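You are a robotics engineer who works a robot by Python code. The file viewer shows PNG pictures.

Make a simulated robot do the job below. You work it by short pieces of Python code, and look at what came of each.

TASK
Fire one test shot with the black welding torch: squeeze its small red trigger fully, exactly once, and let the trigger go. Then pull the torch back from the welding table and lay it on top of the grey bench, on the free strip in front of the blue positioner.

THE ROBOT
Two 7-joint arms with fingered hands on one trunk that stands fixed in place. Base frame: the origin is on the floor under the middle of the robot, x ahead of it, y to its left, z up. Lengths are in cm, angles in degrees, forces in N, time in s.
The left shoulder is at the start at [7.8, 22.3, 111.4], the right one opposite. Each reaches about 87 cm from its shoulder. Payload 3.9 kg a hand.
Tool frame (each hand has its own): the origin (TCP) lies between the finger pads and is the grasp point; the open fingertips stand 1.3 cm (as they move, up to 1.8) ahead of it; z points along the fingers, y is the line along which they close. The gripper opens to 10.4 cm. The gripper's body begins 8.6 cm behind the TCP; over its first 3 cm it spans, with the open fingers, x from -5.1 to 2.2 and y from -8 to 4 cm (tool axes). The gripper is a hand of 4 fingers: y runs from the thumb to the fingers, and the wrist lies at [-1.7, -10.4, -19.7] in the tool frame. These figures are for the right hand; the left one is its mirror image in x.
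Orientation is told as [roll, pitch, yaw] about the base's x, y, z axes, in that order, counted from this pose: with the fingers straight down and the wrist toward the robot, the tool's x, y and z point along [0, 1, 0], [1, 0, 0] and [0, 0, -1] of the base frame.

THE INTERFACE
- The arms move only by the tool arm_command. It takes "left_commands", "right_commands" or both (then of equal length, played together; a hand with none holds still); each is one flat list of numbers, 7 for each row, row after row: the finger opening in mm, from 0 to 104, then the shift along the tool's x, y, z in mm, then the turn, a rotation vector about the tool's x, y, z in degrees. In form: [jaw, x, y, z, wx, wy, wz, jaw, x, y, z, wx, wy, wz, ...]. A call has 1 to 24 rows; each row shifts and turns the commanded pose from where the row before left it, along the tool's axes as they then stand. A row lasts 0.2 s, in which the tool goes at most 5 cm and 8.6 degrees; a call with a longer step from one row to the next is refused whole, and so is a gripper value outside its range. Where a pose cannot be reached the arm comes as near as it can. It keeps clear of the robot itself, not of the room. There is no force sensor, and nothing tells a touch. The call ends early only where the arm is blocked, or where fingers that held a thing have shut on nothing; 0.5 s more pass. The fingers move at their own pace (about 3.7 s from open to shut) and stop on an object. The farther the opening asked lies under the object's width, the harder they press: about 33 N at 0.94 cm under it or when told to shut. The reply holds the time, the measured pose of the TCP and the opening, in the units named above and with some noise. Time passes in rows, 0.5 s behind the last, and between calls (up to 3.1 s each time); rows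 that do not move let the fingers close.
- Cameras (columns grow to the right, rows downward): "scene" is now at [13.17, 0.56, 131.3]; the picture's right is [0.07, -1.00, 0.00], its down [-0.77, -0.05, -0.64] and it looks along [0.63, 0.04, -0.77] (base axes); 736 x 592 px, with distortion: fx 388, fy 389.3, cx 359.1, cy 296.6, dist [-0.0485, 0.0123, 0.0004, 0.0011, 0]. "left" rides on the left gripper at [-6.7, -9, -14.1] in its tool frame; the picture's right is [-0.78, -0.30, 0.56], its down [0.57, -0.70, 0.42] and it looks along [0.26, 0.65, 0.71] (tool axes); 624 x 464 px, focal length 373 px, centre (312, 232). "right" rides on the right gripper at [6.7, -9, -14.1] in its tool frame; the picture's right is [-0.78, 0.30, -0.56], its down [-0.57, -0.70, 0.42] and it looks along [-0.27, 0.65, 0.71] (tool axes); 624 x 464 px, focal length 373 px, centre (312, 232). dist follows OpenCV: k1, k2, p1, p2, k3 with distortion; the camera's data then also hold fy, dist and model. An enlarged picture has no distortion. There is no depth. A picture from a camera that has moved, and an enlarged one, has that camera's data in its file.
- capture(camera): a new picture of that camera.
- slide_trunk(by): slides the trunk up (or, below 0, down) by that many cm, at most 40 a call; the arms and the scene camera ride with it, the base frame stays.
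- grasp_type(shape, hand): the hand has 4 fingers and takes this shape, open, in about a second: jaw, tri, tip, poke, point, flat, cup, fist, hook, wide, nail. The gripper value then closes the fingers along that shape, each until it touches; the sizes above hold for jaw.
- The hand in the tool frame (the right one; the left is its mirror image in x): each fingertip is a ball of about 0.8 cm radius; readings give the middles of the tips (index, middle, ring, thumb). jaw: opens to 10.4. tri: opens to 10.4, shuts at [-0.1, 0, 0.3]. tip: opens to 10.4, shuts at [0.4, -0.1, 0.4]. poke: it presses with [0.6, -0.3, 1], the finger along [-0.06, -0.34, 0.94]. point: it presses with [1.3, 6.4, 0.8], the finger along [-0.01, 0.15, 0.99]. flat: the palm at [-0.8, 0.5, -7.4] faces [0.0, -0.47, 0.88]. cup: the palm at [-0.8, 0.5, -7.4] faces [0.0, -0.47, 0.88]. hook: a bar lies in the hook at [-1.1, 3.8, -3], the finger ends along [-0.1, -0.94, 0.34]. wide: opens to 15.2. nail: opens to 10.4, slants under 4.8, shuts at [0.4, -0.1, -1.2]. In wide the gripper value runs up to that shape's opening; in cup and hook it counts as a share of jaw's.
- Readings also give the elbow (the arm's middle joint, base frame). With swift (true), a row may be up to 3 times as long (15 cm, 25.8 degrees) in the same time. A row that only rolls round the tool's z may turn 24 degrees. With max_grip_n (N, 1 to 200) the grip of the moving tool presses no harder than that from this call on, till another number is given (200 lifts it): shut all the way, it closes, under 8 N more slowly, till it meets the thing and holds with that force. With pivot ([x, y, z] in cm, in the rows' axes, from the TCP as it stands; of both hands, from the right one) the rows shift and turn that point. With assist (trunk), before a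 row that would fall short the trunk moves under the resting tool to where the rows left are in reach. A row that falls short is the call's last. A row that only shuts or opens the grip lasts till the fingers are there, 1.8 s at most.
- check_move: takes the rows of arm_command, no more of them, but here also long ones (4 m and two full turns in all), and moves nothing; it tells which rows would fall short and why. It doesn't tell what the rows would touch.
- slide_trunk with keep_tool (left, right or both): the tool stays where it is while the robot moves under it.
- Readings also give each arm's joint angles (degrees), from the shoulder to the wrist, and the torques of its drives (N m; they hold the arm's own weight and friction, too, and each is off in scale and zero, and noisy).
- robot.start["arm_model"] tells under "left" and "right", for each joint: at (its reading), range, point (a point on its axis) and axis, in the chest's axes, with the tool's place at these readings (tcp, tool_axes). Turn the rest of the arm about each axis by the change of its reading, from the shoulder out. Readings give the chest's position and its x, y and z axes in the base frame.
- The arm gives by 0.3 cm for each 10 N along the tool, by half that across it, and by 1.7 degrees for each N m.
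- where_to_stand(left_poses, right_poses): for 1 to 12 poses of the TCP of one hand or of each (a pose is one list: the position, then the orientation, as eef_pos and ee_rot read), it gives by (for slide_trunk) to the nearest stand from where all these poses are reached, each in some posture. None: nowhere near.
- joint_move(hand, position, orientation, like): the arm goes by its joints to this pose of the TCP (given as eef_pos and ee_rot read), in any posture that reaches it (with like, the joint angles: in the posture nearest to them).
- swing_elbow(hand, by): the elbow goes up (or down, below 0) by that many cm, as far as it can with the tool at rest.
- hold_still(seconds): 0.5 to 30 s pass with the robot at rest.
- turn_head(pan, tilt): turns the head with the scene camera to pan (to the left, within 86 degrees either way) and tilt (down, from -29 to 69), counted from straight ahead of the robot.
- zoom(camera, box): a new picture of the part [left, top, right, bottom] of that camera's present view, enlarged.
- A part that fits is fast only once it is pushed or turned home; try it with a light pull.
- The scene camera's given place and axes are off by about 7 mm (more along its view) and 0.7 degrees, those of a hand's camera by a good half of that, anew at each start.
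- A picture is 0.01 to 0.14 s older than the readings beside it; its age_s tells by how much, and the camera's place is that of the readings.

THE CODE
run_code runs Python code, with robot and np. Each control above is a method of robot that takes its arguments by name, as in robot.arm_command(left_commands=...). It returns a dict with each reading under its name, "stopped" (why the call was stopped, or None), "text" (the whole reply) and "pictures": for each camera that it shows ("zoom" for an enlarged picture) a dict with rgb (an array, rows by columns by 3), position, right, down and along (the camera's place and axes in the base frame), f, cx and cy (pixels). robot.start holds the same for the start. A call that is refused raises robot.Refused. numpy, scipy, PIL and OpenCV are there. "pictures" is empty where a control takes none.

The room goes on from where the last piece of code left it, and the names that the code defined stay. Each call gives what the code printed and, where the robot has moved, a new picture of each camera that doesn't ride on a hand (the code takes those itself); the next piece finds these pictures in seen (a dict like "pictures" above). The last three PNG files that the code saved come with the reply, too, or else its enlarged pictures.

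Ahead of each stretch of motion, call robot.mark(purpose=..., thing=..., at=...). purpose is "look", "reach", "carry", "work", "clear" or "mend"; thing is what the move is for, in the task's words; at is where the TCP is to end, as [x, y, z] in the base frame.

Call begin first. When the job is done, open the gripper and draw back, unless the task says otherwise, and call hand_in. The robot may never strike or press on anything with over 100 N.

Request:
begin()

```text
The code runs in /workdir/runs/start0.
time_s: 0.0
left_eef_pos: [45.14, 37.83, 120.83]
left_ee_rot: [0.0, 0.1, 0.0]
left_gripper_width: 10.36
left_shape: jaw
left_fingertips: [[-1.17, 5.91, 0.31], [1.08, 6.01, 0.38], [3.46, 5.98, -0.02], [-0.02, -5.99, 0.13]]
left_joint angles: [24.2, 91.4, 26.3, 117.0, 94.3, -102.0, 34.0]
left_joint torques: [7.29, 10.09, 6.26, -0.9, -0.92, 0.6, -0.01]
left_elbow: [12.87, 50.49, 115.07]
right_eef_pos: [37.0, -3.56, 116.15]
right_ee_rot: [0.1, -0.2, 0.0]
right_gripper_width: 10.38
right_shape: jaw
right_fingertips: [[1.22, 5.88, 0.24], [-1.13, 6.02, 0.41], [-3.44, 5.97, -0.06], [0.07, -5.96, 0.0]]
right_joint angles: [100.0, 60.1, -43.2, 119.0, -90.9, 109.9, -101.2]
right_joint torques: [11.4, 3.06, 6.7, -4.02, -0.11, -0.23, -0.01]
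right_elbow: [31.08, -37.36, 124.44]
trunk travel left (down, up): [-56.5, 37.5]
chest position: [-0.02, -0.0, 111.16]
chest axes: [[1.0, 0.0, -0.0001], [0.0, 1.0, -0.0001], [0.0001, 0.0001, 1.0]]
head pan, tilt: [3.8, 50.6]
at 0 s; pictures: scene
```

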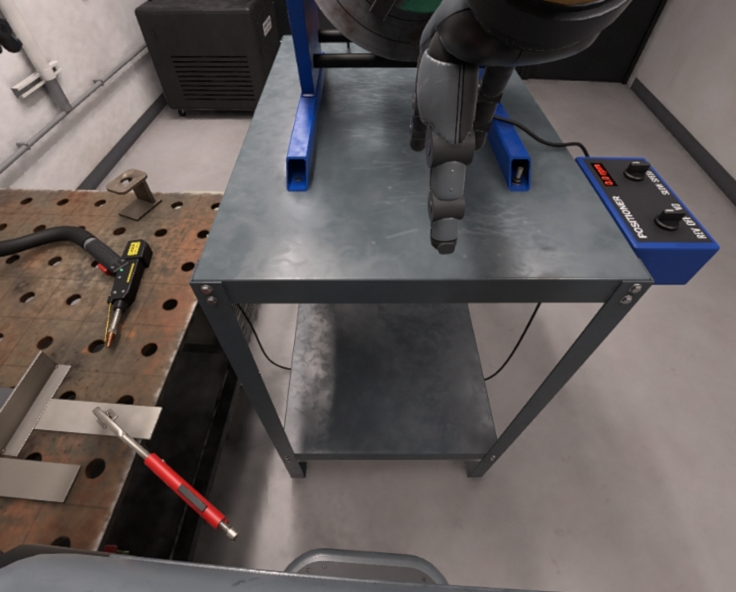

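```python
from PIL import Image
import json
def save(p,name):
    Image.fromarray(p['rgb']).save(name)
def meta(p):
    return {k:(np.round(v,4).tolist() if not isinstance(v,str) else v) for k,v in p.items() if k!='rgb'}
print(robot.start.keys())
print(meta(robot.start['pictures']['scene']))
print(robot.start['arm_model'])
r=robot.zoom(camera='scene',box=[0,190,200,370])
save(r['pictures']['zoom'],'z1.png'); print(meta(r['pictures']['zoom']))
z1=r['pictures']['zoom']
r=robot.capture(camera='left'); L0=r['pictures']['left']; save(L0,'l0.png'); print(meta(L0))
r=robot.capture(camera='right'); R0=r['pictures']['right']; save(R0,'r0.png'); print(meta(R0))
```

```text
dict_keys(['stopped', 'text', 'time_s', 'left_eef_pos', 'left_ee_rot', 'left_gripper_width', 'left_shape', 'left_fingertips', 'left_joint angles', 'left_joint torques', 'left_elbow', 'right_eef_pos', 'right_ee_rot', 'right_gripper_width', 'right_shape', 'right_fingertips', 'right_joint angles', 'right_joint torques', 'right_elbow', 'trunk travel left (down, up)', 'chest position', 'chest axes', 'head pan, tilt', 'pictures', 'arm_model'])
{'position': [13.17, 0.56, 131.3], 'right': [0.0656, -0.9978, 0.0001], 'down': [-0.7706, -0.0508, -0.6353], 'along': [0.6339, 0.0416, -0.7723], 'f': 388.0, 'cx': 359.1, 'cy': 296.6, 'fy': 389.3, 'dist': [-0.0485, 0.0123, 0.0004, 0.0011, 0.0], 'model': 'radial', 'age_s': 0.105}
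{'left': {'at': [24.21, 91.42, 26.31, 116.98, 94.31, -102.02, 34.0], 'range': [[-66.0, 170.0], [-23.0, 147.0], [-147.0, 147.0], [2.0, 144.0], [-164.0, 164.0], [-115.0, 115.0], [-172.0, 172.0]], 'point': [[6.98, 15.34, 0.01], [7.83, 22.24, 0.18], [8.79, 30.85, 0.6], [12.96, 50.62, 3.82], [19.82, 47.14, 12.11], [34.67, 39.56, 29.35], [37.98, 39.56, 24.95]], 'axis': [[0.0, -0.9553, -0.2956], [0.912, -0.1212, 0.3919], [-0.1114, -0.9926, -0.0477], [0.7581, -0.0538, -0.65], [-0.5221, 0.5472, -0.6542], [-0.4468, -0.8289, -0.3367], [-0.6019, 0.0001, 0.7986]], 'slides': [False, False, False, False, False, False, False], 'tcp': [45.12, 37.88, 9.69], 'tool_axes': [[0.0003, 1.0, 0.0002], [1.0, -0.0003, 0.0001], [0.0001, 0.0002, -1.0]]}, 'right': {'at': [99.99, 60.09, -43.24, 118.97, -90.92, 109.86, -101.25], 'range': [[-66.0, 170.0], [-23.0, 147.0], [-147.0, 147.0], [2.0, 144.0], [-164.0, 164.0], [-115.0, 115.0], [-172.0, 172.0]], 'point': [[6.98, -15.37, 0.01], [9.01, -21.6, 2.31], [15.26, -26.92, 5.11], [30.86, -37.19, 13.47], [32.58, -27.7, 19.35], [26.42, -5.11, 24.55], [29.73, -5.11, 20.16]], 'axis': [[0.0, -0.9554, 0.2954], [0.1735, -0.2909, -0.9409], [0.7214, -0.6128, 0.3226], [-0.6072, -0.3359, 0.72], [-0.0582, 0.9226, 0.3813], [-0.7825, 0.195, -0.5913], [0.6028, -0.0004, -0.7979]], 'slides': [False, False, False, False, False, False, False], 'tcp': [36.89, -3.44, 4.91], 'tool_axes': [[0.0002, 1.0, -0.0004], [1.0, -0.0002, 0.0013], [0.0013, -0.0004, -1.0]]}}
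{'position': [13.17, 0.56, 131.3], 'right': [0.0656, -0.9978, 0.0001], 'down': [-0.7706, -0.0508, -0.6353], 'along': [0.6339, 0.0416, -0.7723], 'f': 1224.5, 'cx': 1211.7, 'cy': 349.3, 'age_s': 0.105}
{'position': [36.15, 31.17, 134.77], 'right': [-0.2968, -0.7762, -0.5564], 'down': [-0.701, 0.5726, -0.425], 'along': [0.6485, 0.2639, -0.714], 'f': 372.6, 'cx': 312.0, 'cy': 232.0, 'age_s': 0.11}
{'position': [27.94, 3.3, 130.08], 'right': [0.2962, -0.7758, 0.557], 'down': [-0.7017, -0.5725, -0.4242], 'along': [0.6481, -0.2652, -0.714], 'f': 372.6, 'cx': 312.0, 'cy': 232.0, 'age_s': 0.104}
at 0 s; pictures: z1.png, l0.png, r0.png
```

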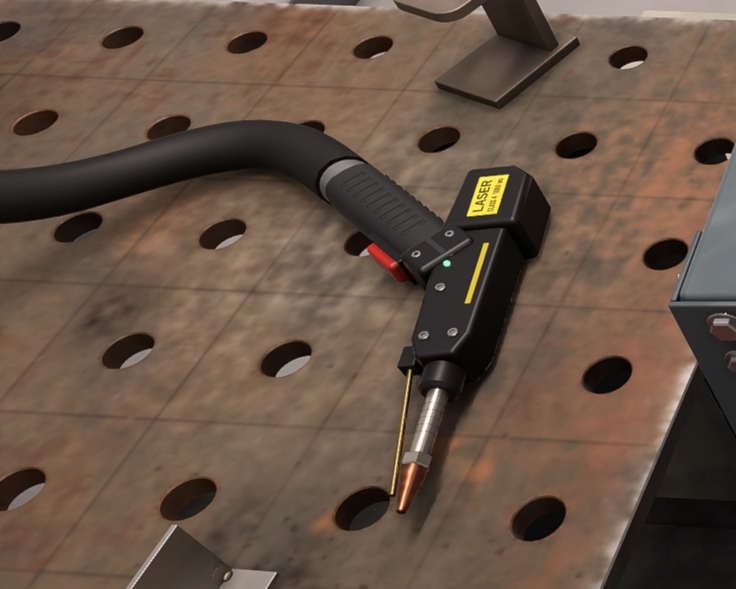

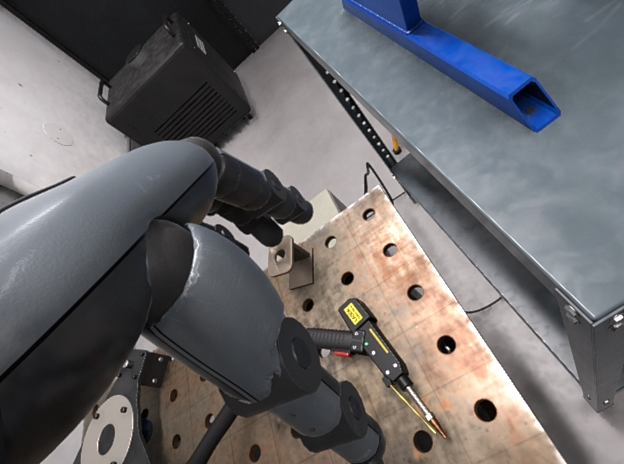

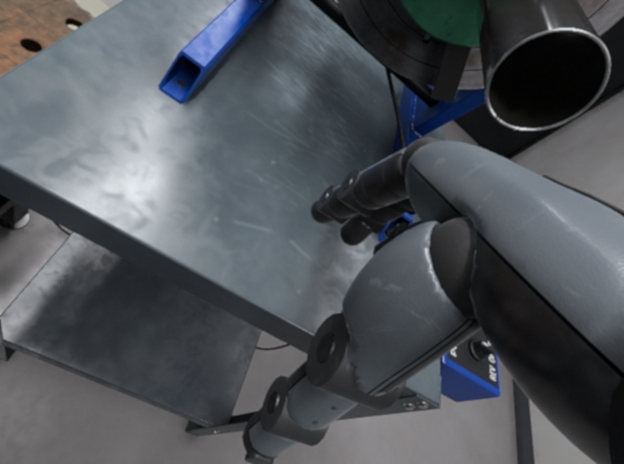

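```python
S0=robot.start['pictures']['scene']
r=robot.zoom(camera='left',box=[290,280,470,450]); zl0=r['pictures']['zoom']; save(zl0,'zl0.png'); print(meta(zl0))
robot.mark(purpose='look',thing='black welding torch',at=[45.1,37.8,120.8])
r=robot.turn_head(pan=40,tilt=48)
print(r['text'])
S1=r['pictures']['scene']; save(S1,'s1.png'); print(meta(S1))
```

```text
{'position': [36.15, 31.17, 134.77], 'right': [-0.2968, -0.7762, -0.5564], 'down': [-0.701, 0.5726, -0.425], 'along': [0.6485, 0.2639, -0.714], 'f': 1017.0, 'cx': 126.4, 'cy': -131.0, 'age_s': 0.11}
time_s: 1.4
left_eef_pos: [45.14, 37.83, 120.83]
left_ee_rot: [0.0, 0.1, 0.0]
left_gripper_width: 10.36
left_shape: jaw
left_fingertips: [[-1.17, 5.91, 0.31], [1.08, 6.01, 0.38], [3.46, 5.98, -0.02], [-0.02, -5.99, 0.13]]
left_joint angles: [24.2, 91.4, 26.3, 117.0, 94.3, -102.0, 34.0]
left_joint torques: [7.34, 10.0, 6.2, -0.94, -0.9, 0.61, -0.01]
left_elbow: [12.87, 50.49, 115.07]
right_eef_pos: [37.0, -3.56, 116.15]
right_ee_rot: [0.1, -0.2, 0.0]
right_gripper_width: 10.38
right_shape: jaw
right_fingertips: [[1.22, 5.88, 0.24], [-1.13, 6.02, 0.41], [-3.44, 5.97, -0.06], [0.07, -5.96, 0.0]]
right_joint angles: [100.0, 60.1, -43.2, 119.0, -90.9, 109.9, -101.3]
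right_joint torques: [11.38, 3.01, 6.58, -4.12, -0.11, -0.24, -0.02]
right_elbow: [31.08, -37.36, 124.44]
trunk travel left (down, up): [-56.5, 37.5]
chest position: [-0.03, -0.0, 111.16]
chest axes: [[1.0, 0.0, -0.0001], [0.0, 1.0, -0.0001], [0.0001, 0.0001, 1.0]]
head pan, tilt: [39.9, 48.1]
Traceback (most recent call last):
  File "code2", line 7, in <module>
    S1=r['pictures']['scene']; save(S1,'s1.png'); print(meta(S1))
       ~~~~~~~~~~~~~^^^^^^^^^
KeyError: 'scene'
at 1 s; pictures: scene, zl0.png
```

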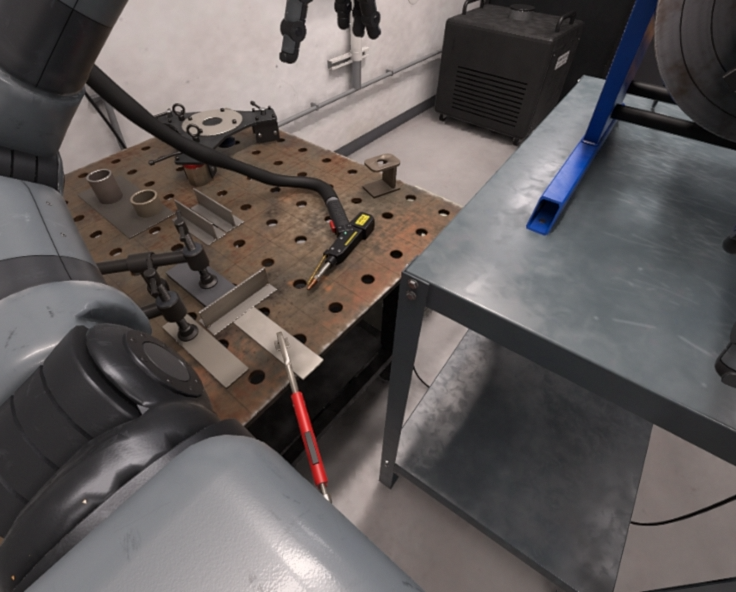

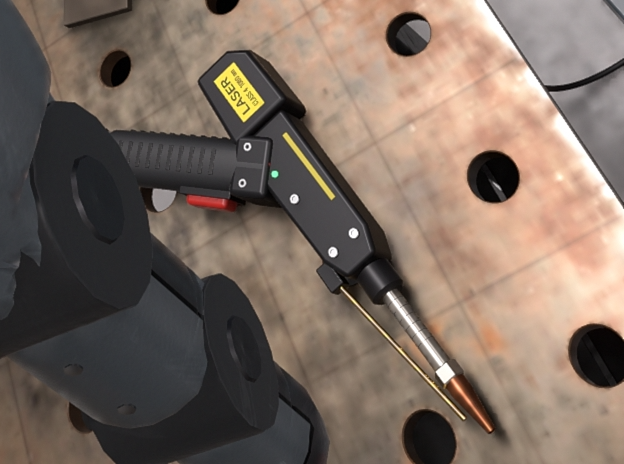

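```python
S1=seen['scene']; print(meta(S1))
r=robot.zoom(camera='scene',box=[280,180,404,300]); z2=r['pictures']['zoom']; save(z2,'z2.png'); print(meta(z2), z2['rgb'].shape)
r=robot.zoom(camera='scene',box=[50,20,400,300]); z3=r['pictures']['zoom']; save(z3,'z3.png'); print(meta(z3))
r=robot.zoom(camera='left',box=[315,295,405,375]); zl1=r['pictures']['zoom']; save(zl1,'zl1.png'); print(meta(zl1))
```

```text
{'position': [11.48, 5.42, 131.66], 'right': [0.6414, -0.7672, 0.0], 'down': [-0.5711, -0.4774, -0.6677], 'along': [0.5123, 0.4283, -0.7444], 'f': 388.0, 'cx': 359.1, 'cy': 296.6, 'fy': 389.3, 'dist': [-0.0485, 0.0123, 0.0004, 0.0011, 0.0], 'model': 'radial', 'age_s': 0.097}
{'position': [11.48, 5.42, 131.66], 'right': [0.6414, -0.7672, 0.0], 'down': [-0.5711, -0.4774, -0.6677], 'along': [0.5123, 0.4283, -0.7444], 'f': 1897.0, 'cx': 452.5, 'cy': 572.3, 'age_s': 0.097} (589, 736, 3)
{'position': [11.48, 5.42, 131.66], 'right': [0.6414, -0.7672, 0.0], 'down': [-0.5711, -0.4774, -0.6677], 'along': [0.5123, 0.4283, -0.7444], 'f': 781.3, 'cx': 652.0, 'cy': 581.4, 'age_s': 0.097}
{'position': [36.14, 31.17, 134.77], 'right': [-0.2968, -0.7761, -0.5564], 'down': [-0.701, 0.5727, -0.425], 'along': [0.6485, 0.2639, -0.714], 'f': 2161.0, 'cx': 33.6, 'cy': -365.4, 'age_s': 0.102}
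at 1 s; pictures: z2.png, z3.png, zl1.png
```

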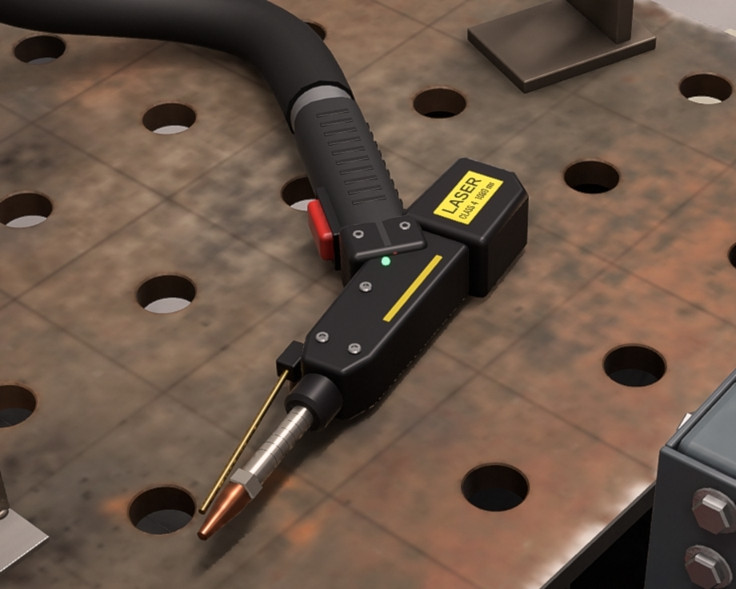

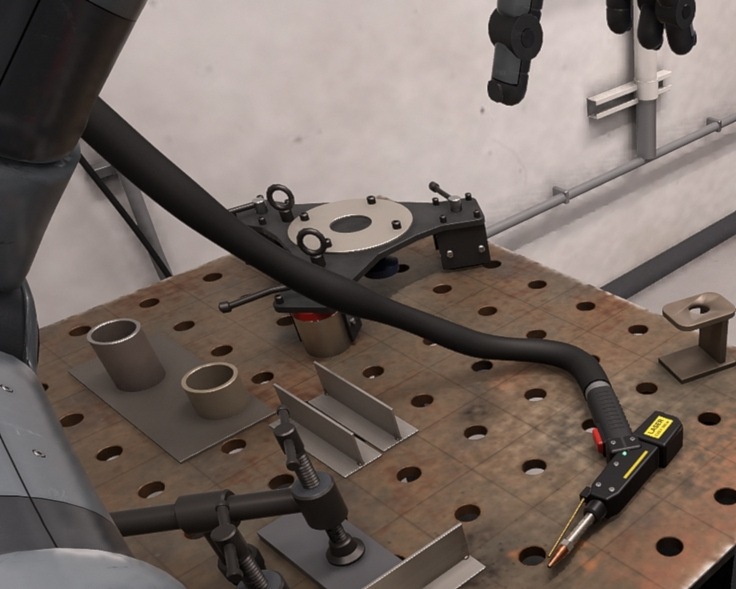

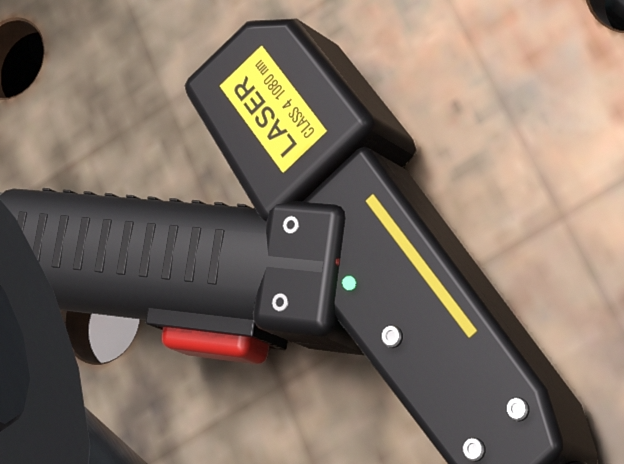

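```python
import cv2
def ray(p,u,v):
    f=p['f']; fy=p.get('fy',f)
    if 'dist' in p and p['dist'] is not None:
        K=np.array([[f,0,p['cx']],[0,fy,p['cy']],[0,0,1.]])
        x,y=cv2.undistortPoints(np.array([[[u,v]]],float),K,np.array(p['dist'],float))[0,0]
    else:
        x=(u-p['cx'])/f; y=(v-p['cy'])/fy
    d=np.array(p['right'])*x+np.array(p['down'])*y+np.array(p['along'])
    return np.array(p['position'],float),d/np.linalg.norm(d)
def tri(*obs):
    A=np.zeros((3,3));b=np.zeros(3);rs=[]
    for p,u,v in obs:
        o,d=ray(p,u,v); M=np.eye(3)-np.outer(d,d); A+=M;b+=M@o; rs.append((o,M))
    X=np.linalg.solve(A,b)
    return X,[float(np.linalg.norm(M@(X-o))) for o,M in rs]
def onz(p,u,v,z):
    o,d=ray(p,u,v); return o+d*(z-o[2])/d[2]
def proj(p,X):
    X=np.atleast_2d(X)-np.array(p['position'])
    c=np.stack([X@np.array(p['right']),X@np.array(p['down']),X@np.array(p['along'])],1)
    f=p['f']; fy=p.get('fy',f)
    if 'dist' in p and p['dist'] is not None:
        K=np.array([[f,0,p['cx']],[0,fy,p['cy']],[0,0,1.]])
        return cv2.projectPoints(c,np.zeros(3),np.zeros(3),K,np.array(p['dist'],float))[0][:,0]
    return np.stack([c[:,0]/c[:,2]*f+p['cx'],c[:,1]/c[:,2]*fy+p['cy']],1)
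np.set_printoptions(precision=2,suppress=True,linewidth=160)
F={'led':[(z1,447,263.5),(z2,385.5,261),(zl1,349,283),(zl0,274.5,174)],
's_back':[(z1,449.5,233),(z2,405,225.5),(zl1,291,225),(zl0,247,146.5)],
's_front':[(z1,415.5,254),(z2,358.5,234),(zl1,280,302),(zl0,242,183)],
's3':[(z1,440,287),(z2,365.5,286.5),(zl1,391,336),(zl0,294,199)],
's4':[(z1,452.5,332),(z2,354.5,348.5),(zl1,517,408),(zl0,353,233)],
's5':[(z1,423.5,335.5),(z2,322,337),(zl1,473,449),(zl0,333,252)],
'tip':[(z1,401,512),(z2,202,538),(zl0,492,431)],
'wire':[(z1,392,493),(z2,203,512),(zl0,464,418)],
'hole1':[(z1,362,508),(z2,162,509),(zl0,429,437)],
'hole2':[(z1,607,374),(z2,634,365),(zl0,493,177)],
'hole3':[(z1,538,518),(z2,495,487),(zl0,598,354)],
}
P={}
for k,o in F.items():
    X,e=tri(*o); P[k]=X; print(k,X,np.round(e,2))
```

```text
led [61.21 51.12 77.01] [0.69 0.37 0.42 0.4 ]
s_back [63.61 52.02 77.14] [0.68 0.36 0.42 0.4 ]
s_front [61.73 53.26 77.16] [0.67 0.37 0.42 0.41]
s3 [59.22 50.57 77.09] [0.69 0.36 0.42 0.42]
s4 [55.73 48.09 77.21] [0.69 0.35 0.41 0.42]
s5 [55.38 49.67 77.21] [0.71 0.36 0.44 0.41]
tip [44.56 46.22 75.85] [0.61 0.27 0.64]
wire [45.61 47.21 75.91] [0.62 0.24 0.66]
hole1 [45.78 50.   74.  ] [0.6  0.29 0.57]
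hole2 [54.36 36.81 80.91] [2.97 4.28 2.77]
hole3 [45.33 36.59 81.37] [3.27 4.45 2.86]
at 1 s; pictures: none, as the robot has not moved
```

```python
for nm,p,pts in [('z1',z1,[(362,508),(538,518),(188,498),(18,489),(607,374),(286,359),(128,351),(665,254),(222,234),(78,227),(576,145),(439,139),(714,151),(628,57),(372,47),(247,42),(122,37)]),
 ('z2',z2,[(162,509),(495,487),(634,365),(166,293),(591,176),(439,102),(169,118),(25,208),(705,88),(40,49)]),
 ('zl0',zl0,[(429,437),(598,354),(493,177),(409,34),(115,68)]),
 ('L0',L0,[(422,441),(485,410),(446,344),(415,292),(390,250),(369,214),(330,242),(347,278),(307,305)])]:
    print(nm)
    for u,v in pts: print((u,v),onz(p,u,v,74))
r=robot.zoom(camera='scene',box=[380,160,600,330]); z4=r['pictures']['zoom']; save(z4,'z4.png')
r=robot.zoom(camera='left',box=[440,40,624,360]); zl2=r['pictures']['zoom']; save(zl2,'zl2.png')
Image.fromarray(S0['rgb']).resize((1472,1184),Image.LANCZOS).save('s0big.png')
```

```text
z1
(362, 508) [45.92 49.33 74.  ]
(538, 518) [45.93 39.45 74.  ]
(188, 498) [45.91 59.21 74.  ]
(18, 489) [45.86 68.96 74.  ]
(607, 374) [55.93 39.48 74.  ]
(286, 359) [55.79 59.19 74.  ]
(128, 351) [55.76 69.07 74.  ]
(665, 254) [65.85 39.48 74.  ]
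(222, 234) [65.72 69.14 74.  ]
(78, 227) [65.72 79.   74.  ]
(576, 145) [75.81 49.41 74.  ]
(439, 139) [75.79 59.3  74.  ]
(714, 151) [75.83 39.54 74.  ]
(628, 57) [85.78 49.43 74.  ]
(372, 47) [85.7 69.3 74. ]
(247, 42) [85.68 79.13 74.  ]
(122, 37) [85.65 89.04 74.  ]
z2
(162, 509) [46.07 50.27 74.  ]
(495, 487) [56.06 40.34 74.  ]
(634, 365) [66.1  40.38 74.  ]
(166, 293) [56.06 60.26 74.  ]
(591, 176) [76.15 50.41 74.  ]
(439, 102) [76.16 60.42 74.  ]
(169, 118) [66.05 70.26 74.  ]
(25, 208) [56.16 70.26 74.  ]
(705, 88) [86.17 50.43 74.  ]
(40, 49) [66.07 80.23 74.  ]
zl0
(429, 437) [45.33 50.36 74.  ]
(598, 354) [45.28 40.33 74.  ]
(493, 177) [55.33 40.35 74.  ]
(409, 34) [65.47 40.32 74.  ]
(115, 68) [75.69 60.72 74.  ]
L0
(422, 441) [45.27 50.54 74.  ]
(485, 410) [45.24 40.32 74.  ]
(446, 344) [55.46 40.32 74.  ]
(415, 292) [65.59 40.36 74.  ]
(390, 250) [75.6  40.39 74.  ]
(369, 214) [85.87 40.34 74.  ]
(330, 242) [85.86 50.7  74.  ]
(347, 278) [75.79 50.59 74.  ]
(307, 305) [75.79 60.91 74.  ]
at 1 s; pictures: z4.png, zl2.png, s0big.png
```

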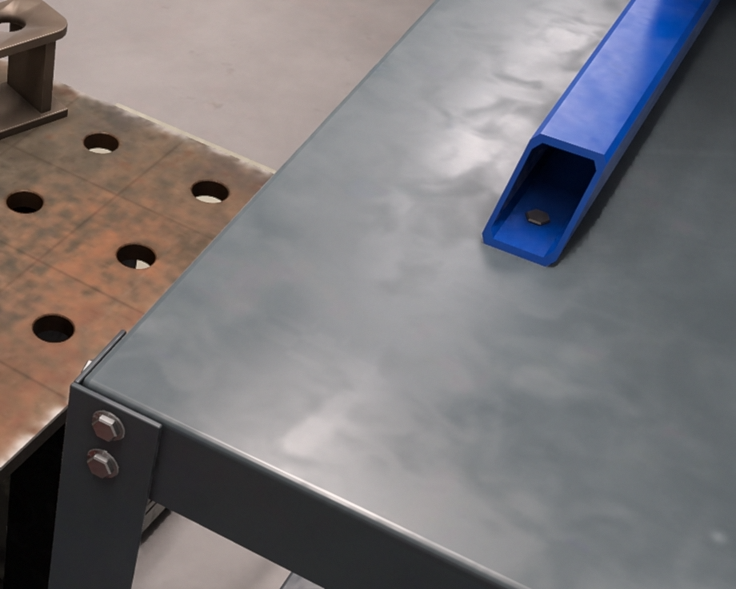

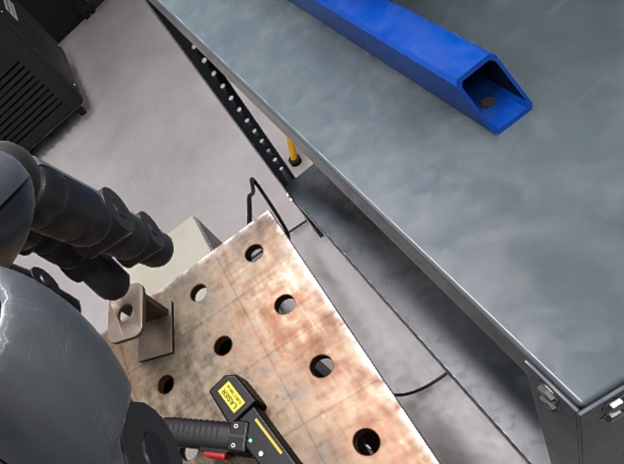

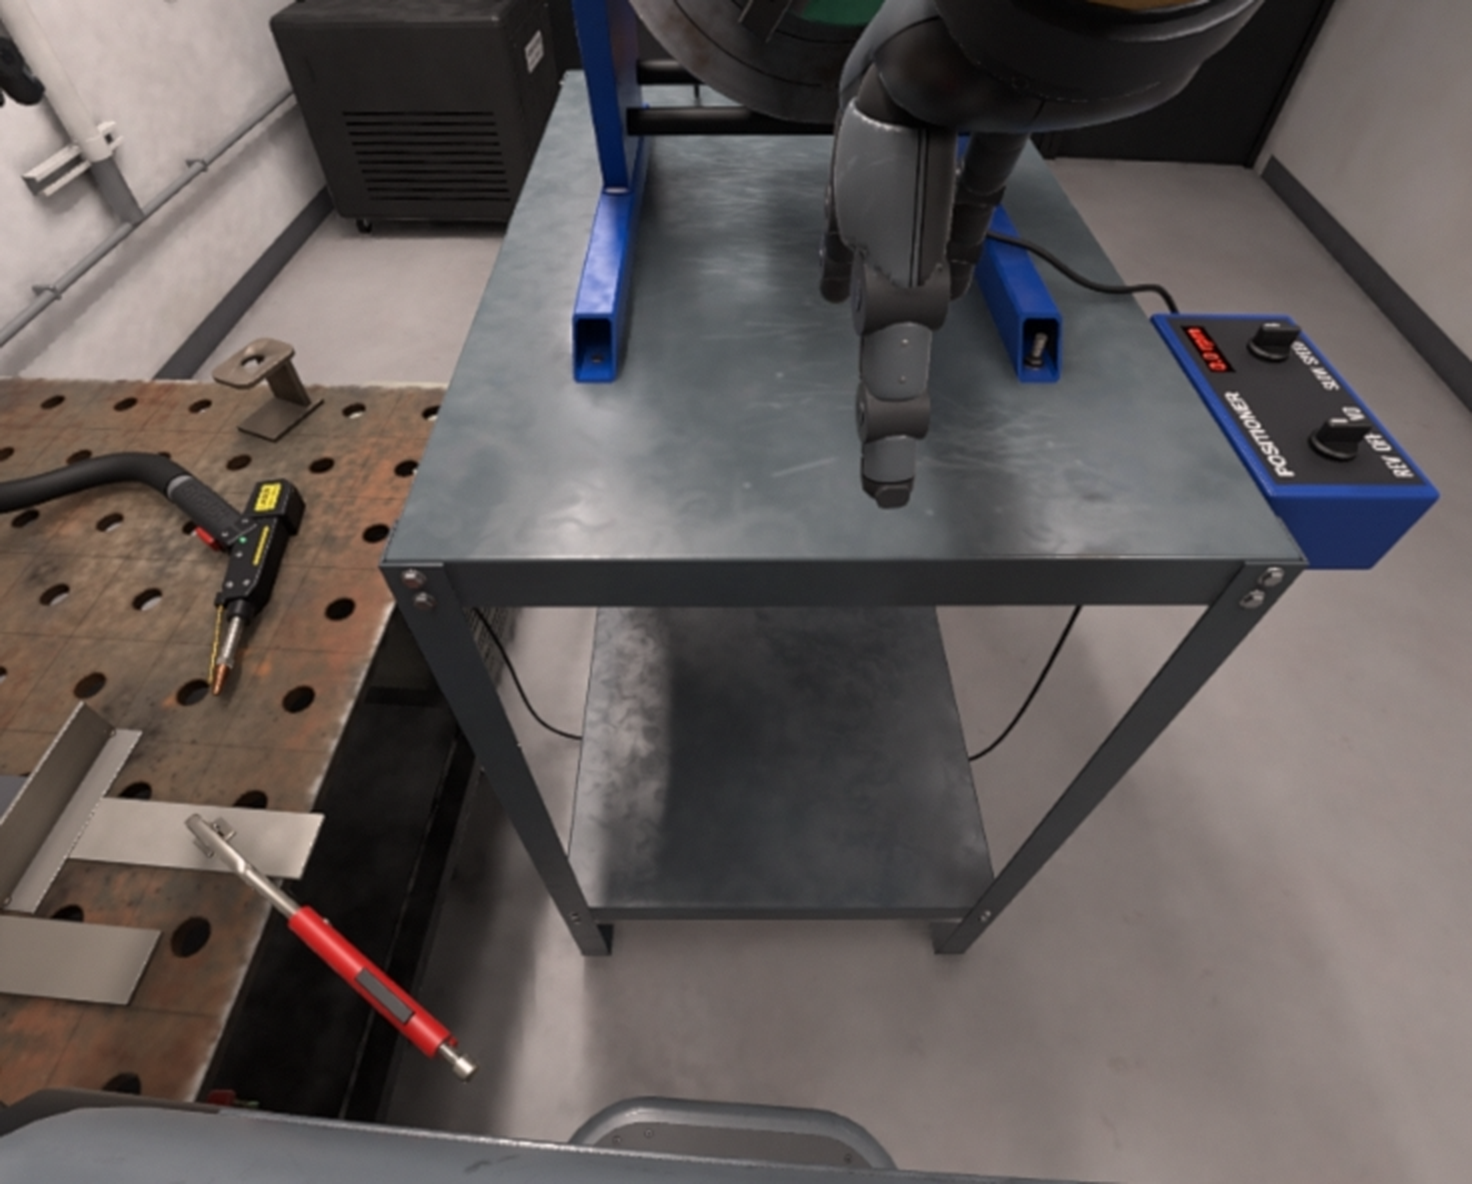

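```python
from scipy.optimize import least_squares
from scipy.spatial.transform import Rotation as Rot
HO=[('scene',z1,[(362,508),(538,518),(188,498),(607,374),(286,359),(128,351),(665,254),(222,234),(78,227),(576,145),(439,139),(628,57),(372,47),(247,42),(122,37)]),
 ('scene',z2,[(162,509),(495,487),(634,365),(166,293),(591,176),(439,102),(169,118),(25,208),(705,88),(40,49)]),
 ('scene',z4,[(53,328),(136,257),(210,191),(100,143),(25,202)]),
 ('scene',z3,[(534,467),(535,395),(476,433),(409,474),(468,512),(422,401),(373,372),(646,388),(638,329),(586,306),(537,285),(490,310),(442,289),(234,446),(152,489),(109,453),(72,420),(262,376),(222,351),(184,325),(149,303),(212,277)]),
 ('left',zl0,[(429,437),(598,354),(493,177),(409,34),(115,68)]),
 ('left',zl2,[(366,441),(321,366),(285,304),(254,253),(199,293),(223,345),(166,384)])]
holes=[]
for c,p,pts in HO:
    for u,v in pts:
        X=onz(p,u,v,74); i=round((X[0]-45.8)/10); j=round((X[1]-50)/10)
        holes.append((c,p,u,v,i,j))
def corr(p,e):
    M=np.array([p['right'],p['down'],p['along']],float).T
    U,_,Vt=np.linalg.svd(M); M=U@Vt
    M2=M@Rot.from_rotvec(np.radians(e[3:6])).as_matrix()
    q=dict(p); q['position']=np.array(p['position'])+M@e[:3]; q['right'],q['down'],q['along']=M2.T
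    return q
camof={id(z1):'scene',id(z2):'scene',id(z3):'scene',id(z4):'scene',id(S0):'scene',id(S1):'scene',id(zl0):'left',id(zl1):'left',id(zl2):'left',id(L0):'left',id(R0):'right'}
FF={k:F[k] for k in ['led','s_back','s_front','s3','s4','s5','tip','wire']}
FF['bolt']=[(z4,538,215),(zl2,488,101),(S0,299,178)]
FF['footL']=[(z4,484,240),(zl2,497,133),(S0,287,190.5),(R0,160,88)]
FF['footR']=[(z4,552,266),(zl2,532,108),(S0,307,190.5),(R0,184,103)]
FF['corner']=[(z4,72,385),(zl2,580,413),(z1,670,303)]
def res(x):
    E={'scene':x[0:6],'left':x[6:12],'right':x[12:18]}
    gx,gy,gz,ga=x[18:22]
    r=list(E['scene']/np.array([.4,.4,.7,.4,.4,.4]))+list(E['left']/np.array([.25,.25,.4,.25,.25,.25]))+list(E['right']/np.array([.25,.25,.4,.25,.25,.25]))
    ca,sa=np.cos(np.radians(ga)),np.sin(np.radians(ga))
    cache={}
    def C(p):
        if id(p) not in cache: cache[id(p)]=corr(p,E[camof[id(p)]])
        return cache[id(p)]
    for c,p,u,v,i,j in holes:
        X=np.array([gx+10*(i*ca-j*sa),gy+10*(i*sa+j*ca),gz])
        r+=list((proj(C(p),X)[0]-[u,v])/p['f']/0.0012)
    for k,o in FF.items():
        oo=[(C(p),u,v) for p,u,v in o]
        X,_=tri(*oo)
        for p,u,v in oo: r+=list((proj(p,X)[0]-[u,v])/p['f']/0.002)
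    return np.array(r)
x0=np.r_[np.zeros(18),45.8,50,74,0]
s=least_squares(res,x0,loss='soft_l1'); x=s.x
print(x[:6],x[6:12],x[12:18],x[18:]); print(np.sqrt(np.mean(res(x)**2)))
cov=np.linalg.inv(s.jac.T@s.jac); print(np.sqrt(np.diag(cov))[18:])
E={'scene':x[0:6],'left':x[6:12],'right':x[12:18]}
def C(p,c=None): return corr(p,E[c or camof[id(p)]])
for k,o in FF.items():
    X,e=tri(*[(C(p),u,v) for p,u,v in o]); P[k]=X; print(k,X,np.round(e,2))
```

```text
[-0.1  -0.01 -1.29 -0.22 -0.2   0.12] [ 0.01  0.03  0.04  0.05  0.21 -0.06] [-0.07  0.01 -0.07 -0.01 -0.07  0.  ] [45.11 50.01 74.57  0.05]
0.43300630824410274
[0.16 0.14 0.28 0.19]
led [60.37 50.75 77.98] [0.03 0.03 0.03 0.02]
s_back [62.7  51.6  78.17] [0.04 0.02 0.05 0.03]
s_front [60.86 52.84 78.17] [0.01 0.04 0.03 0.02]
s3 [58.44 50.24 78.01] [0.02 0.03 0.03 0.03]
s4 [55.06 47.86 78.02] [0.01 0.02 0.03 0.03]
s5 [54.7  49.42 78.03] [0.02 0.03 0.02 0.01]
tip [43.95 46.24 76.4 ] [0.01 0.02 0.02]
wire [44.98 47.21 76.49] [0.05 0.05 0.04]
bolt [66.98 14.42 95.29] [0.08 0.01 0.08]
footL [64.07 15.8  94.88] [0.02 0.07 0.07 0.08]
footR [64.44 12.66 94.75] [0.07 0.1  0.01 0.1 ]
corner [44.15 25.23 94.5 ] [0.06 0.05 0.02]
at 1 s; pictures: none, as the robot has not moved
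```

```python
from PIL import ImageDraw
def ortho(p,x0,x1,y0,y1,z,s,name,step=2):
    # up = +x, left = +y
    H=int((x1-x0)*s);W=int((y1-y0)*s)
    yy,xx=np.meshgrid(y1-np.arange(W)/s,x1-np.arange(H)/s)
    uv=proj(p,np.stack([xx.ravel(),yy.ravel(),np.full(xx.size,z)],1)).astype(np.float32)
    im=cv2.remap(p['rgb'],uv[:,0].reshape(H,W),uv[:,1].reshape(H,W),cv2.INTER_CUBIC)
    im=Image.fromarray(im); d=ImageDraw.Draw(im,'RGBA')
    for X in np.arange(np.ceil(x0/step)*step,x1,step):
        d.line([(0,(x1-X)*s),(W,(x1-X)*s)],fill=(0,255,255,60)); d.text((0,(x1-X)*s),'%g'%X,fill=(255,255,0))
    for Y in np.arange(np.ceil(y0/step)*step,y1,step):
        d.line([((y1-Y)*s,0),((y1-Y)*s,H)],fill=(0,255,255,60)); d.text(((y1-Y)*s,0),'%g'%Y,fill=(255,255,0))
    im.save(name); return im
ortho(C(z2),42,72,42,68,76.5,36,'o1.png')
ortho(C(zl0),42,72,42,68,76.5,36,'o2.png')
ortho(C(S0),38,90,-40,32,94.7,14,'o3.png',5)
```

```text
at 1 s; pictures: o1.png, o2.png, o3.png
```

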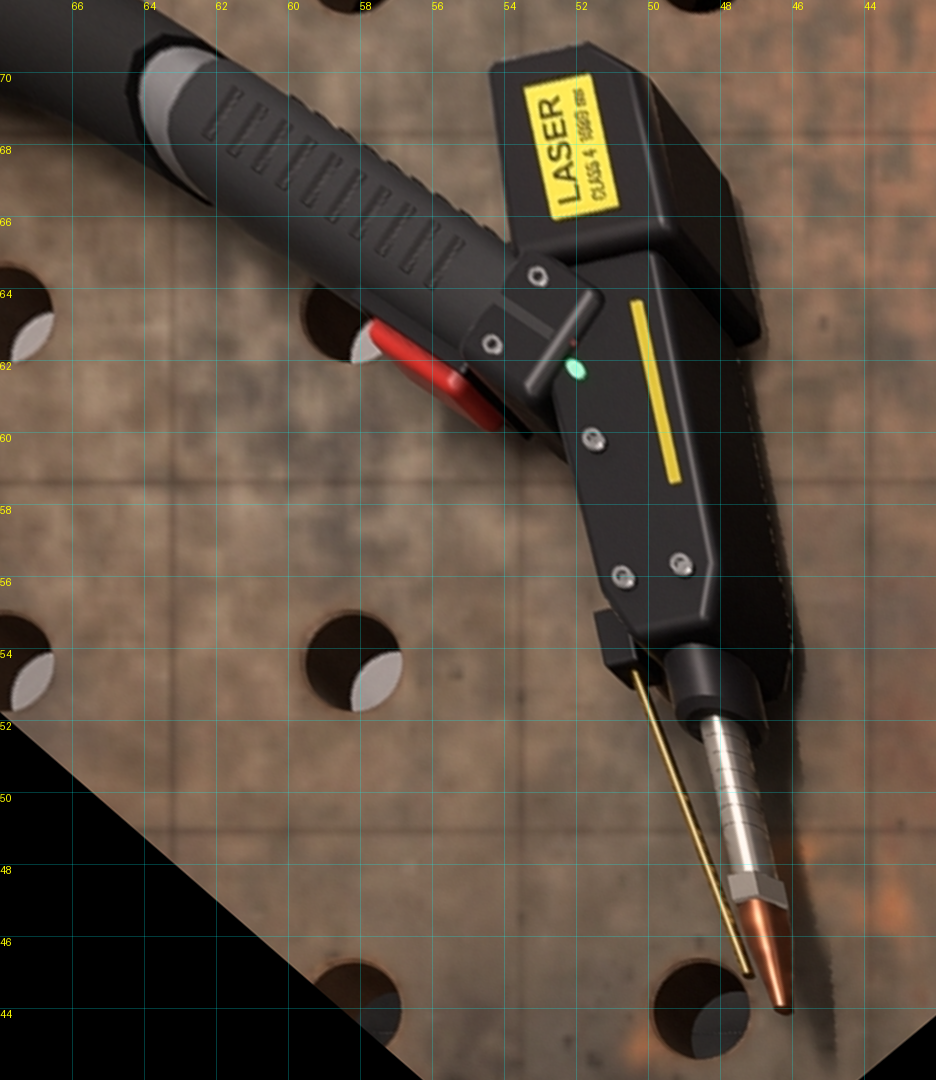

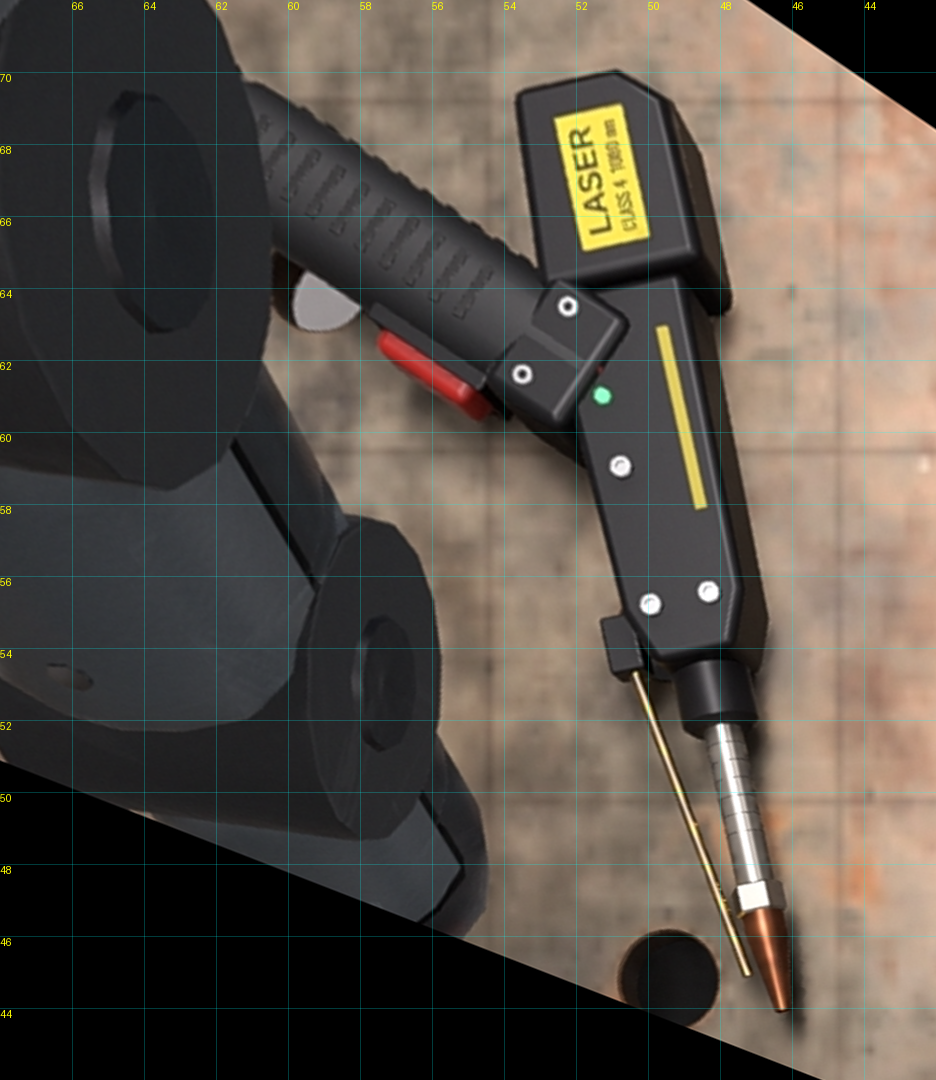

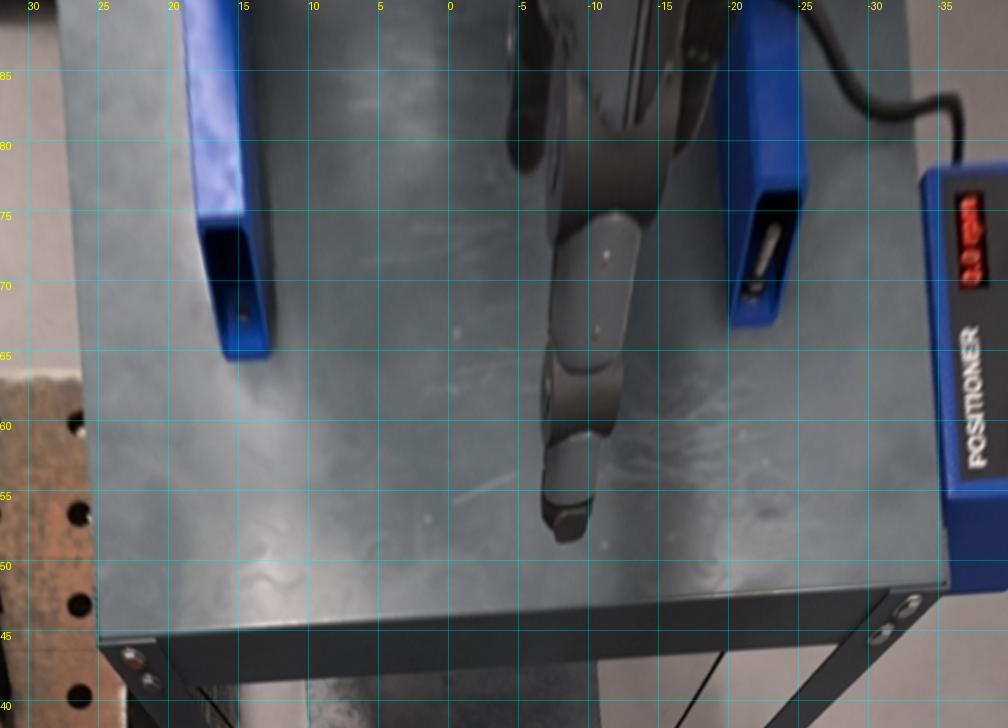

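```python
r=robot.zoom(camera='scene',box=[260,0,400,90]); z5=r['pictures']['zoom']; save(z5,'z5.png')
r=robot.zoom(camera='scene',box=[80,190,330,400]); z6=r['pictures']['zoom']; save(z6,'z6.png')
r=robot.zoom(camera='left',box=[322,333,368,367]); zl3=r['pictures']['zoom']; save(zl3,'zl3.png')
camof[id(z5)]='scene';camof[id(z6)]='scene';camof[id(zl3)]='left'
for pose in [[63.3,55.8,77,0,0,-13],[63.7,52.5,77,0,0,-56],[60.3,50,76.8,0,0,-65],[59.6,49.7,76.8,0,0,-78],[65.9,58.3,76.8,0,0,-34],[56,4,97,0,0,-10]]:
    print(pose, robot.where_to_stand(left_poses=[pose])['text'])
```

```text
[63.3, 55.8, 77, 0, 0, -13] by: -10.0
[63.7, 52.5, 77, 0, 0, -56] by: None
[60.3, 50, 76.8, 0, 0, -65] by: None
[59.6, 49.7, 76.8, 0, 0, -78] by: None
[65.9, 58.3, 76.8, 0, 0, -34] by: None
[56, 4, 97, 0, 0, -10] by: 0.0
at 1 s; pictures: scene, z5.png, z6.png, zl3.png
```

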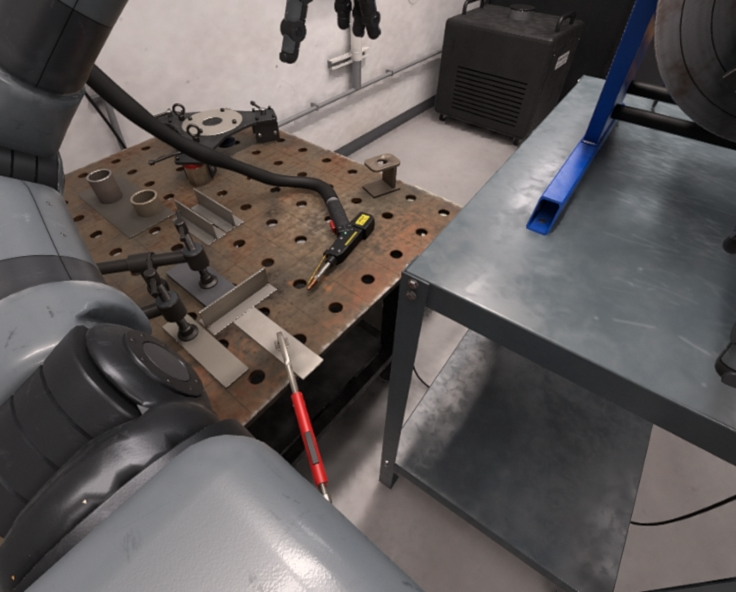

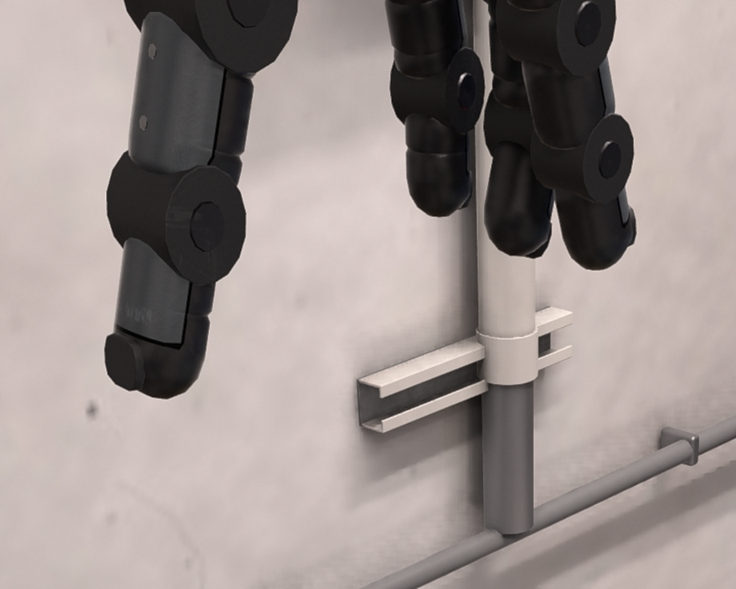

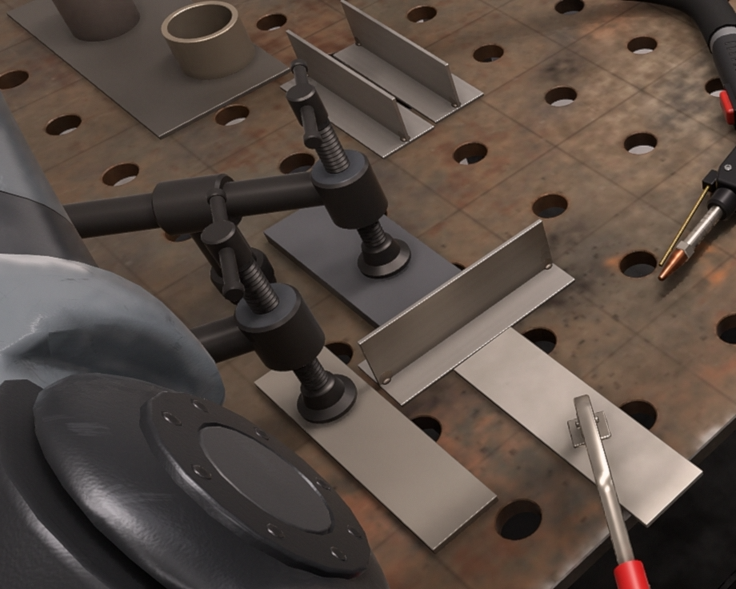

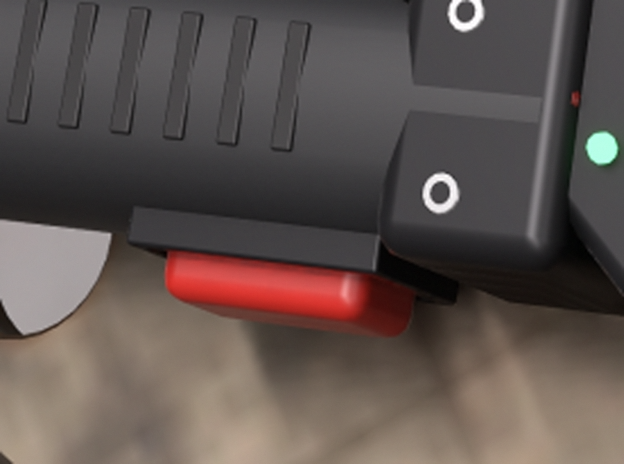

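```python
r=robot.zoom(camera='scene',box=[318,208,368,248]); z7=r['pictures']['zoom']; save(z7,'z7.png'); camof[id(z7)]='scene'
AM=robot.start['arm_model']
R0m=np.array([[0,1,0],[1,0,0],[0,0,-1.]]).T
def rpy2R(rpy): return Rot.from_euler('xyz',rpy,degrees=True).as_matrix()@R0m
def R2rpy(R): return Rot.from_matrix(R@R0m.T).as_euler('xyz',degrees=True)
def fk(q,h='left',cz=111.16):
    m=AM[h]; R=np.eye(3); t=np.zeros(3); pts=[]; axs=[]
    for i in range(7):
        p=np.array(m['point'][i]); a=np.array(m['axis'][i]); a=a/np.linalg.norm(a)
        pts.append(R@p+t+[0,0,cz]); axs.append(R@a)
        Ri=Rot.from_rotvec(a*np.radians(q[i]-m['at'][i])).as_matrix()
        t=R@(p-Ri@p)+t; R=R@Ri
    return R@np.array(m['tcp'])+t+[0,0,cz], R@np.array(m['tool_axes']).T, np.array(pts), np.array(axs)
def ik(pos,R,q0,h='left',cz=111.16):
    rg=np.array(AM[h]['range'])
    def f(q):
        p,Rr,_,_=fk(q,h,cz)
        return np.r_[p-pos,Rot.from_matrix(Rr@R.T).as_rotvec()*30,(q-q0)*0.0005]
    s=least_squares(f,np.clip(q0,rg[:,0]+1.1,rg[:,1]-1.1),bounds=(rg[:,0]+1,rg[:,1]-1))
    return s.x,np.linalg.norm(s.fun[:6])
def Rtool(yaw,ty=0,tx=0):
    return rpy2R([0,0,yaw])@Rot.from_euler('y',ty,degrees=True).as_matrix()@Rot.from_euler('x',tx,degrees=True).as_matrix()
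q0=np.array(AM['left']['at'])
for pos,yaw in [([63.3,55.8,77],-13),([63.7,52.5,77],-56),([60.3,50,76.8],-65),([59.6,49.7,76.8],-78),([65.9,58.3,76.8],-34)]:
  for ty in [0,8,14]:
    for cz in [101,96]:
        R=Rtool(yaw,ty); q,e=ik(np.array(pos),R,q0,cz=cz); pts=fk(q,cz=cz)[2]
        print(pos,yaw,ty,cz,np.round(q),round(e,2),'elbow',pts[3],'wrist',pts[5])
    print('   ',robot.where_to_stand(left_poses=[list(pos)+R2rpy(R).tolist()])['text'])
```

```text
[63.3, 55.8, 77] -13 0 101 [ 31.  63.  -7.  67.  74. -68. -22.] 0.0 elbow [21.17 46.45 92.06] wrist [53.5  59.79 96.66]
[63.3, 55.8, 77] -13 0 96 [ 34.  66.  -7.  68.  75. -73. -20.] 0.0 elbow [21.59 46.88 88.95] wrist [53.5  59.79 96.66]
    by: -10.0
[63.3, 55.8, 77] -13 8 101 [ 27.  65. -10.  75.  68. -63. -18.] 0.0 elbow [19.34 47.31 91.98] wrist [52.88 57.11 96.7 ]
[63.3, 55.8, 77] -13 8 96 [ 30.  68.  -9.  76.  70. -68. -17.] 0.0 elbow [19.81 47.72 88.85] wrist [52.88 57.11 96.7 ]
    by: -10.0
[63.3, 55.8, 77] -13 14 101 [ 24.  67. -12.  80.  63. -59. -14.] 0.0 elbow [18.23 47.81 92.08] wrist [52.42 55.11 96.48]
[63.3, 55.8, 77] -13 14 96 [ 27.  70. -10.  81.  65. -65. -14.] 0.0 elbow [18.68 48.23 88.95] wrist [52.42 55.11 96.48]
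    by: -10.0
[63.7, 52.5, 77] -56 0 101 [ 65.  55. -26.  21.  91. -88. -82.] 0.26 elbow [31.54 39.96 99.77] wrist [59.   61.91 96.69]
[63.7, 52.5, 77] -56 0 96 [ 70.  56. -27.  21.  90. -92. -79.] 0.06 elbow [31.64 40.01 97.04] wrist [59.2  62.07 96.66]
    by: None
[63.7, 52.5, 77] -56 8 101 [ 44.  57.  -6.  51.  82. -85. -72.] 0.0 elbow [26.15 43.7  93.49] wrist [56.97 60.57 96.7 ]
[63.7, 52.5, 77] -56 8 96 [ 47.  59.  -6.  53.  83. -89. -69.] 0.0 elbow [26.41 44.11 90.35] wrist [56.97 60.57 96.7 ]
    by: None
[63.7, 52.5, 77] -56 14 101 [ 36.  59.  -4.  62.  83. -79. -71.] 0.0 elbow [23.36 45.08 91.87] wrist [55.27 59.42 96.48]
[63.7, 52.5, 77] -56 14 96 [ 39.  61.  -4.  64.  83. -84. -68.] 0.0 elbow [23.78 45.51 88.73] wrist [55.27 59.42 96.48]
    by: -10.0
[60.3, 50, 76.8] -65 0 101 [ 45.  56.  -6.  50.  85. -97. -75.] 0.0 elbow [26.52 43.39 93.49] wrist [57.41 60.19 96.46]
[60.3, 50, 76.8] -65 0 96 [  48.   58.   -5.   52.   86. -101.  -71.] 0.0 elbow [26.78 43.79 90.28] wrist [57.41 60.19 96.46]
    by: None
[60.3, 50, 76.8] -65 8 101 [ 34.  59.  -2.  65.  87. -89. -73.] 0.0 elbow [22.83 45.23 91.43] wrist [54.92 59.02 96.5 ]
[60.3, 50, 76.8] -65 8 96 [ 38.  61.  -1.  66.  88. -94. -70.] 0.0 elbow [23.33 45.63 88.24] wrist [54.92 59.02 96.5 ]
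    by: -10.0
[60.3, 50, 76.8] -65 14 101 [ 28.  60.   1.  73.  87. -84. -74.] 0.0 elbow [20.38 46.18 90.44] wrist [53.06 58.16 96.28]
[60.3, 50, 76.8] -65 14 96 [ 31.  63.   2.  74.  88. -88. -70.] 0.0 elbow [20.96 46.62 87.22] wrist [53.06 58.16 96.28]
    by: -10.0
[59.6, 49.7, 76.8] -78 0 101 [  53.   54.   -9.   39.   83. -104.  -90.] 0.0 elbow [29.05 41.76 95.51] wrist [59.07 60.28 96.46]
[59.6, 49.7, 76.8] -78 0 96 [  55.   56.   -8.   42.   84. -108.  -85.] 0.0 elbow [29.05 42.23 92.18] wrist [59.08 60.28 96.46]
    by: None
[59.6, 49.7, 76.8] -78 8 101 [ 40.  57.  -3.  57.  87. -98. -87.] 0.0 elbow [24.93 44.22 92.44] wrist [56.38 59.7  96.5 ]
[59.6, 49.7, 76.8] -78 8 96 [  43.   59.   -2.   59.   88. -102.  -83.] 0.0 elbow [25.33 44.59 89.23] wrist [56.38 59.7  96.5 ]
    by: None
[59.6, 49.7, 76.8] -78 14 101 [ 33.  58.   0.  66.  89. -93. -87.] 0.0 elbow [22.38 45.33 91.04] wrist [54.37 59.28 96.28]
[59.6, 49.7, 76.8] -78 14 96 [ 36.  61.   1.  67.  90. -97. -84.] 0.0 elbow [22.9  45.74 87.81] wrist [54.38 59.28 96.28]
    by: -10.0
[65.9, 58.3, 76.8] -34 0 101 [ 63.  57. -28.  20.  91. -75. -66.] 1.39 elbow [30.59 41.07 99.68] wrist [56.91 64.37 96.54]
[65.9, 58.3, 76.8] -34 0 96 [ 68.  59. -31.  21.  91. -79. -64.] 1.18 elbow [30.7  41.13 96.99] wrist [57.09 64.56 96.45]
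    by: None
[65.9, 58.3, 76.8] -34 8 101 [ 50.  57. -11.  39.  77. -73. -61.] 0.0 elbow [27.77 43.01 95.55] wrist [56.64 63.26 96.5 ]
[65.9, 58.3, 76.8] -34 8 96 [ 53.  60. -11.  42.  76. -77. -58.] 0.0 elbow [27.71 43.51 92.29] wrist [56.64 63.26 96.5 ]
    by: None
[65.9, 58.3, 76.8] -34 14 101 [ 41.  60. -10.  54.  76. -68. -56.] 0.0 elbow [24.61 44.78 93.26] wrist [55.49 61.56 96.28]
[65.9, 58.3, 76.8] -34 14 96 [ 44.  62.  -9.  55.  76. -72. -53.] 0.0 elbow [24.83 45.23 90.13] wrist [55.49 61.56 96.28]
    by: None
at 1 s; pictures: scene, z7.png
```

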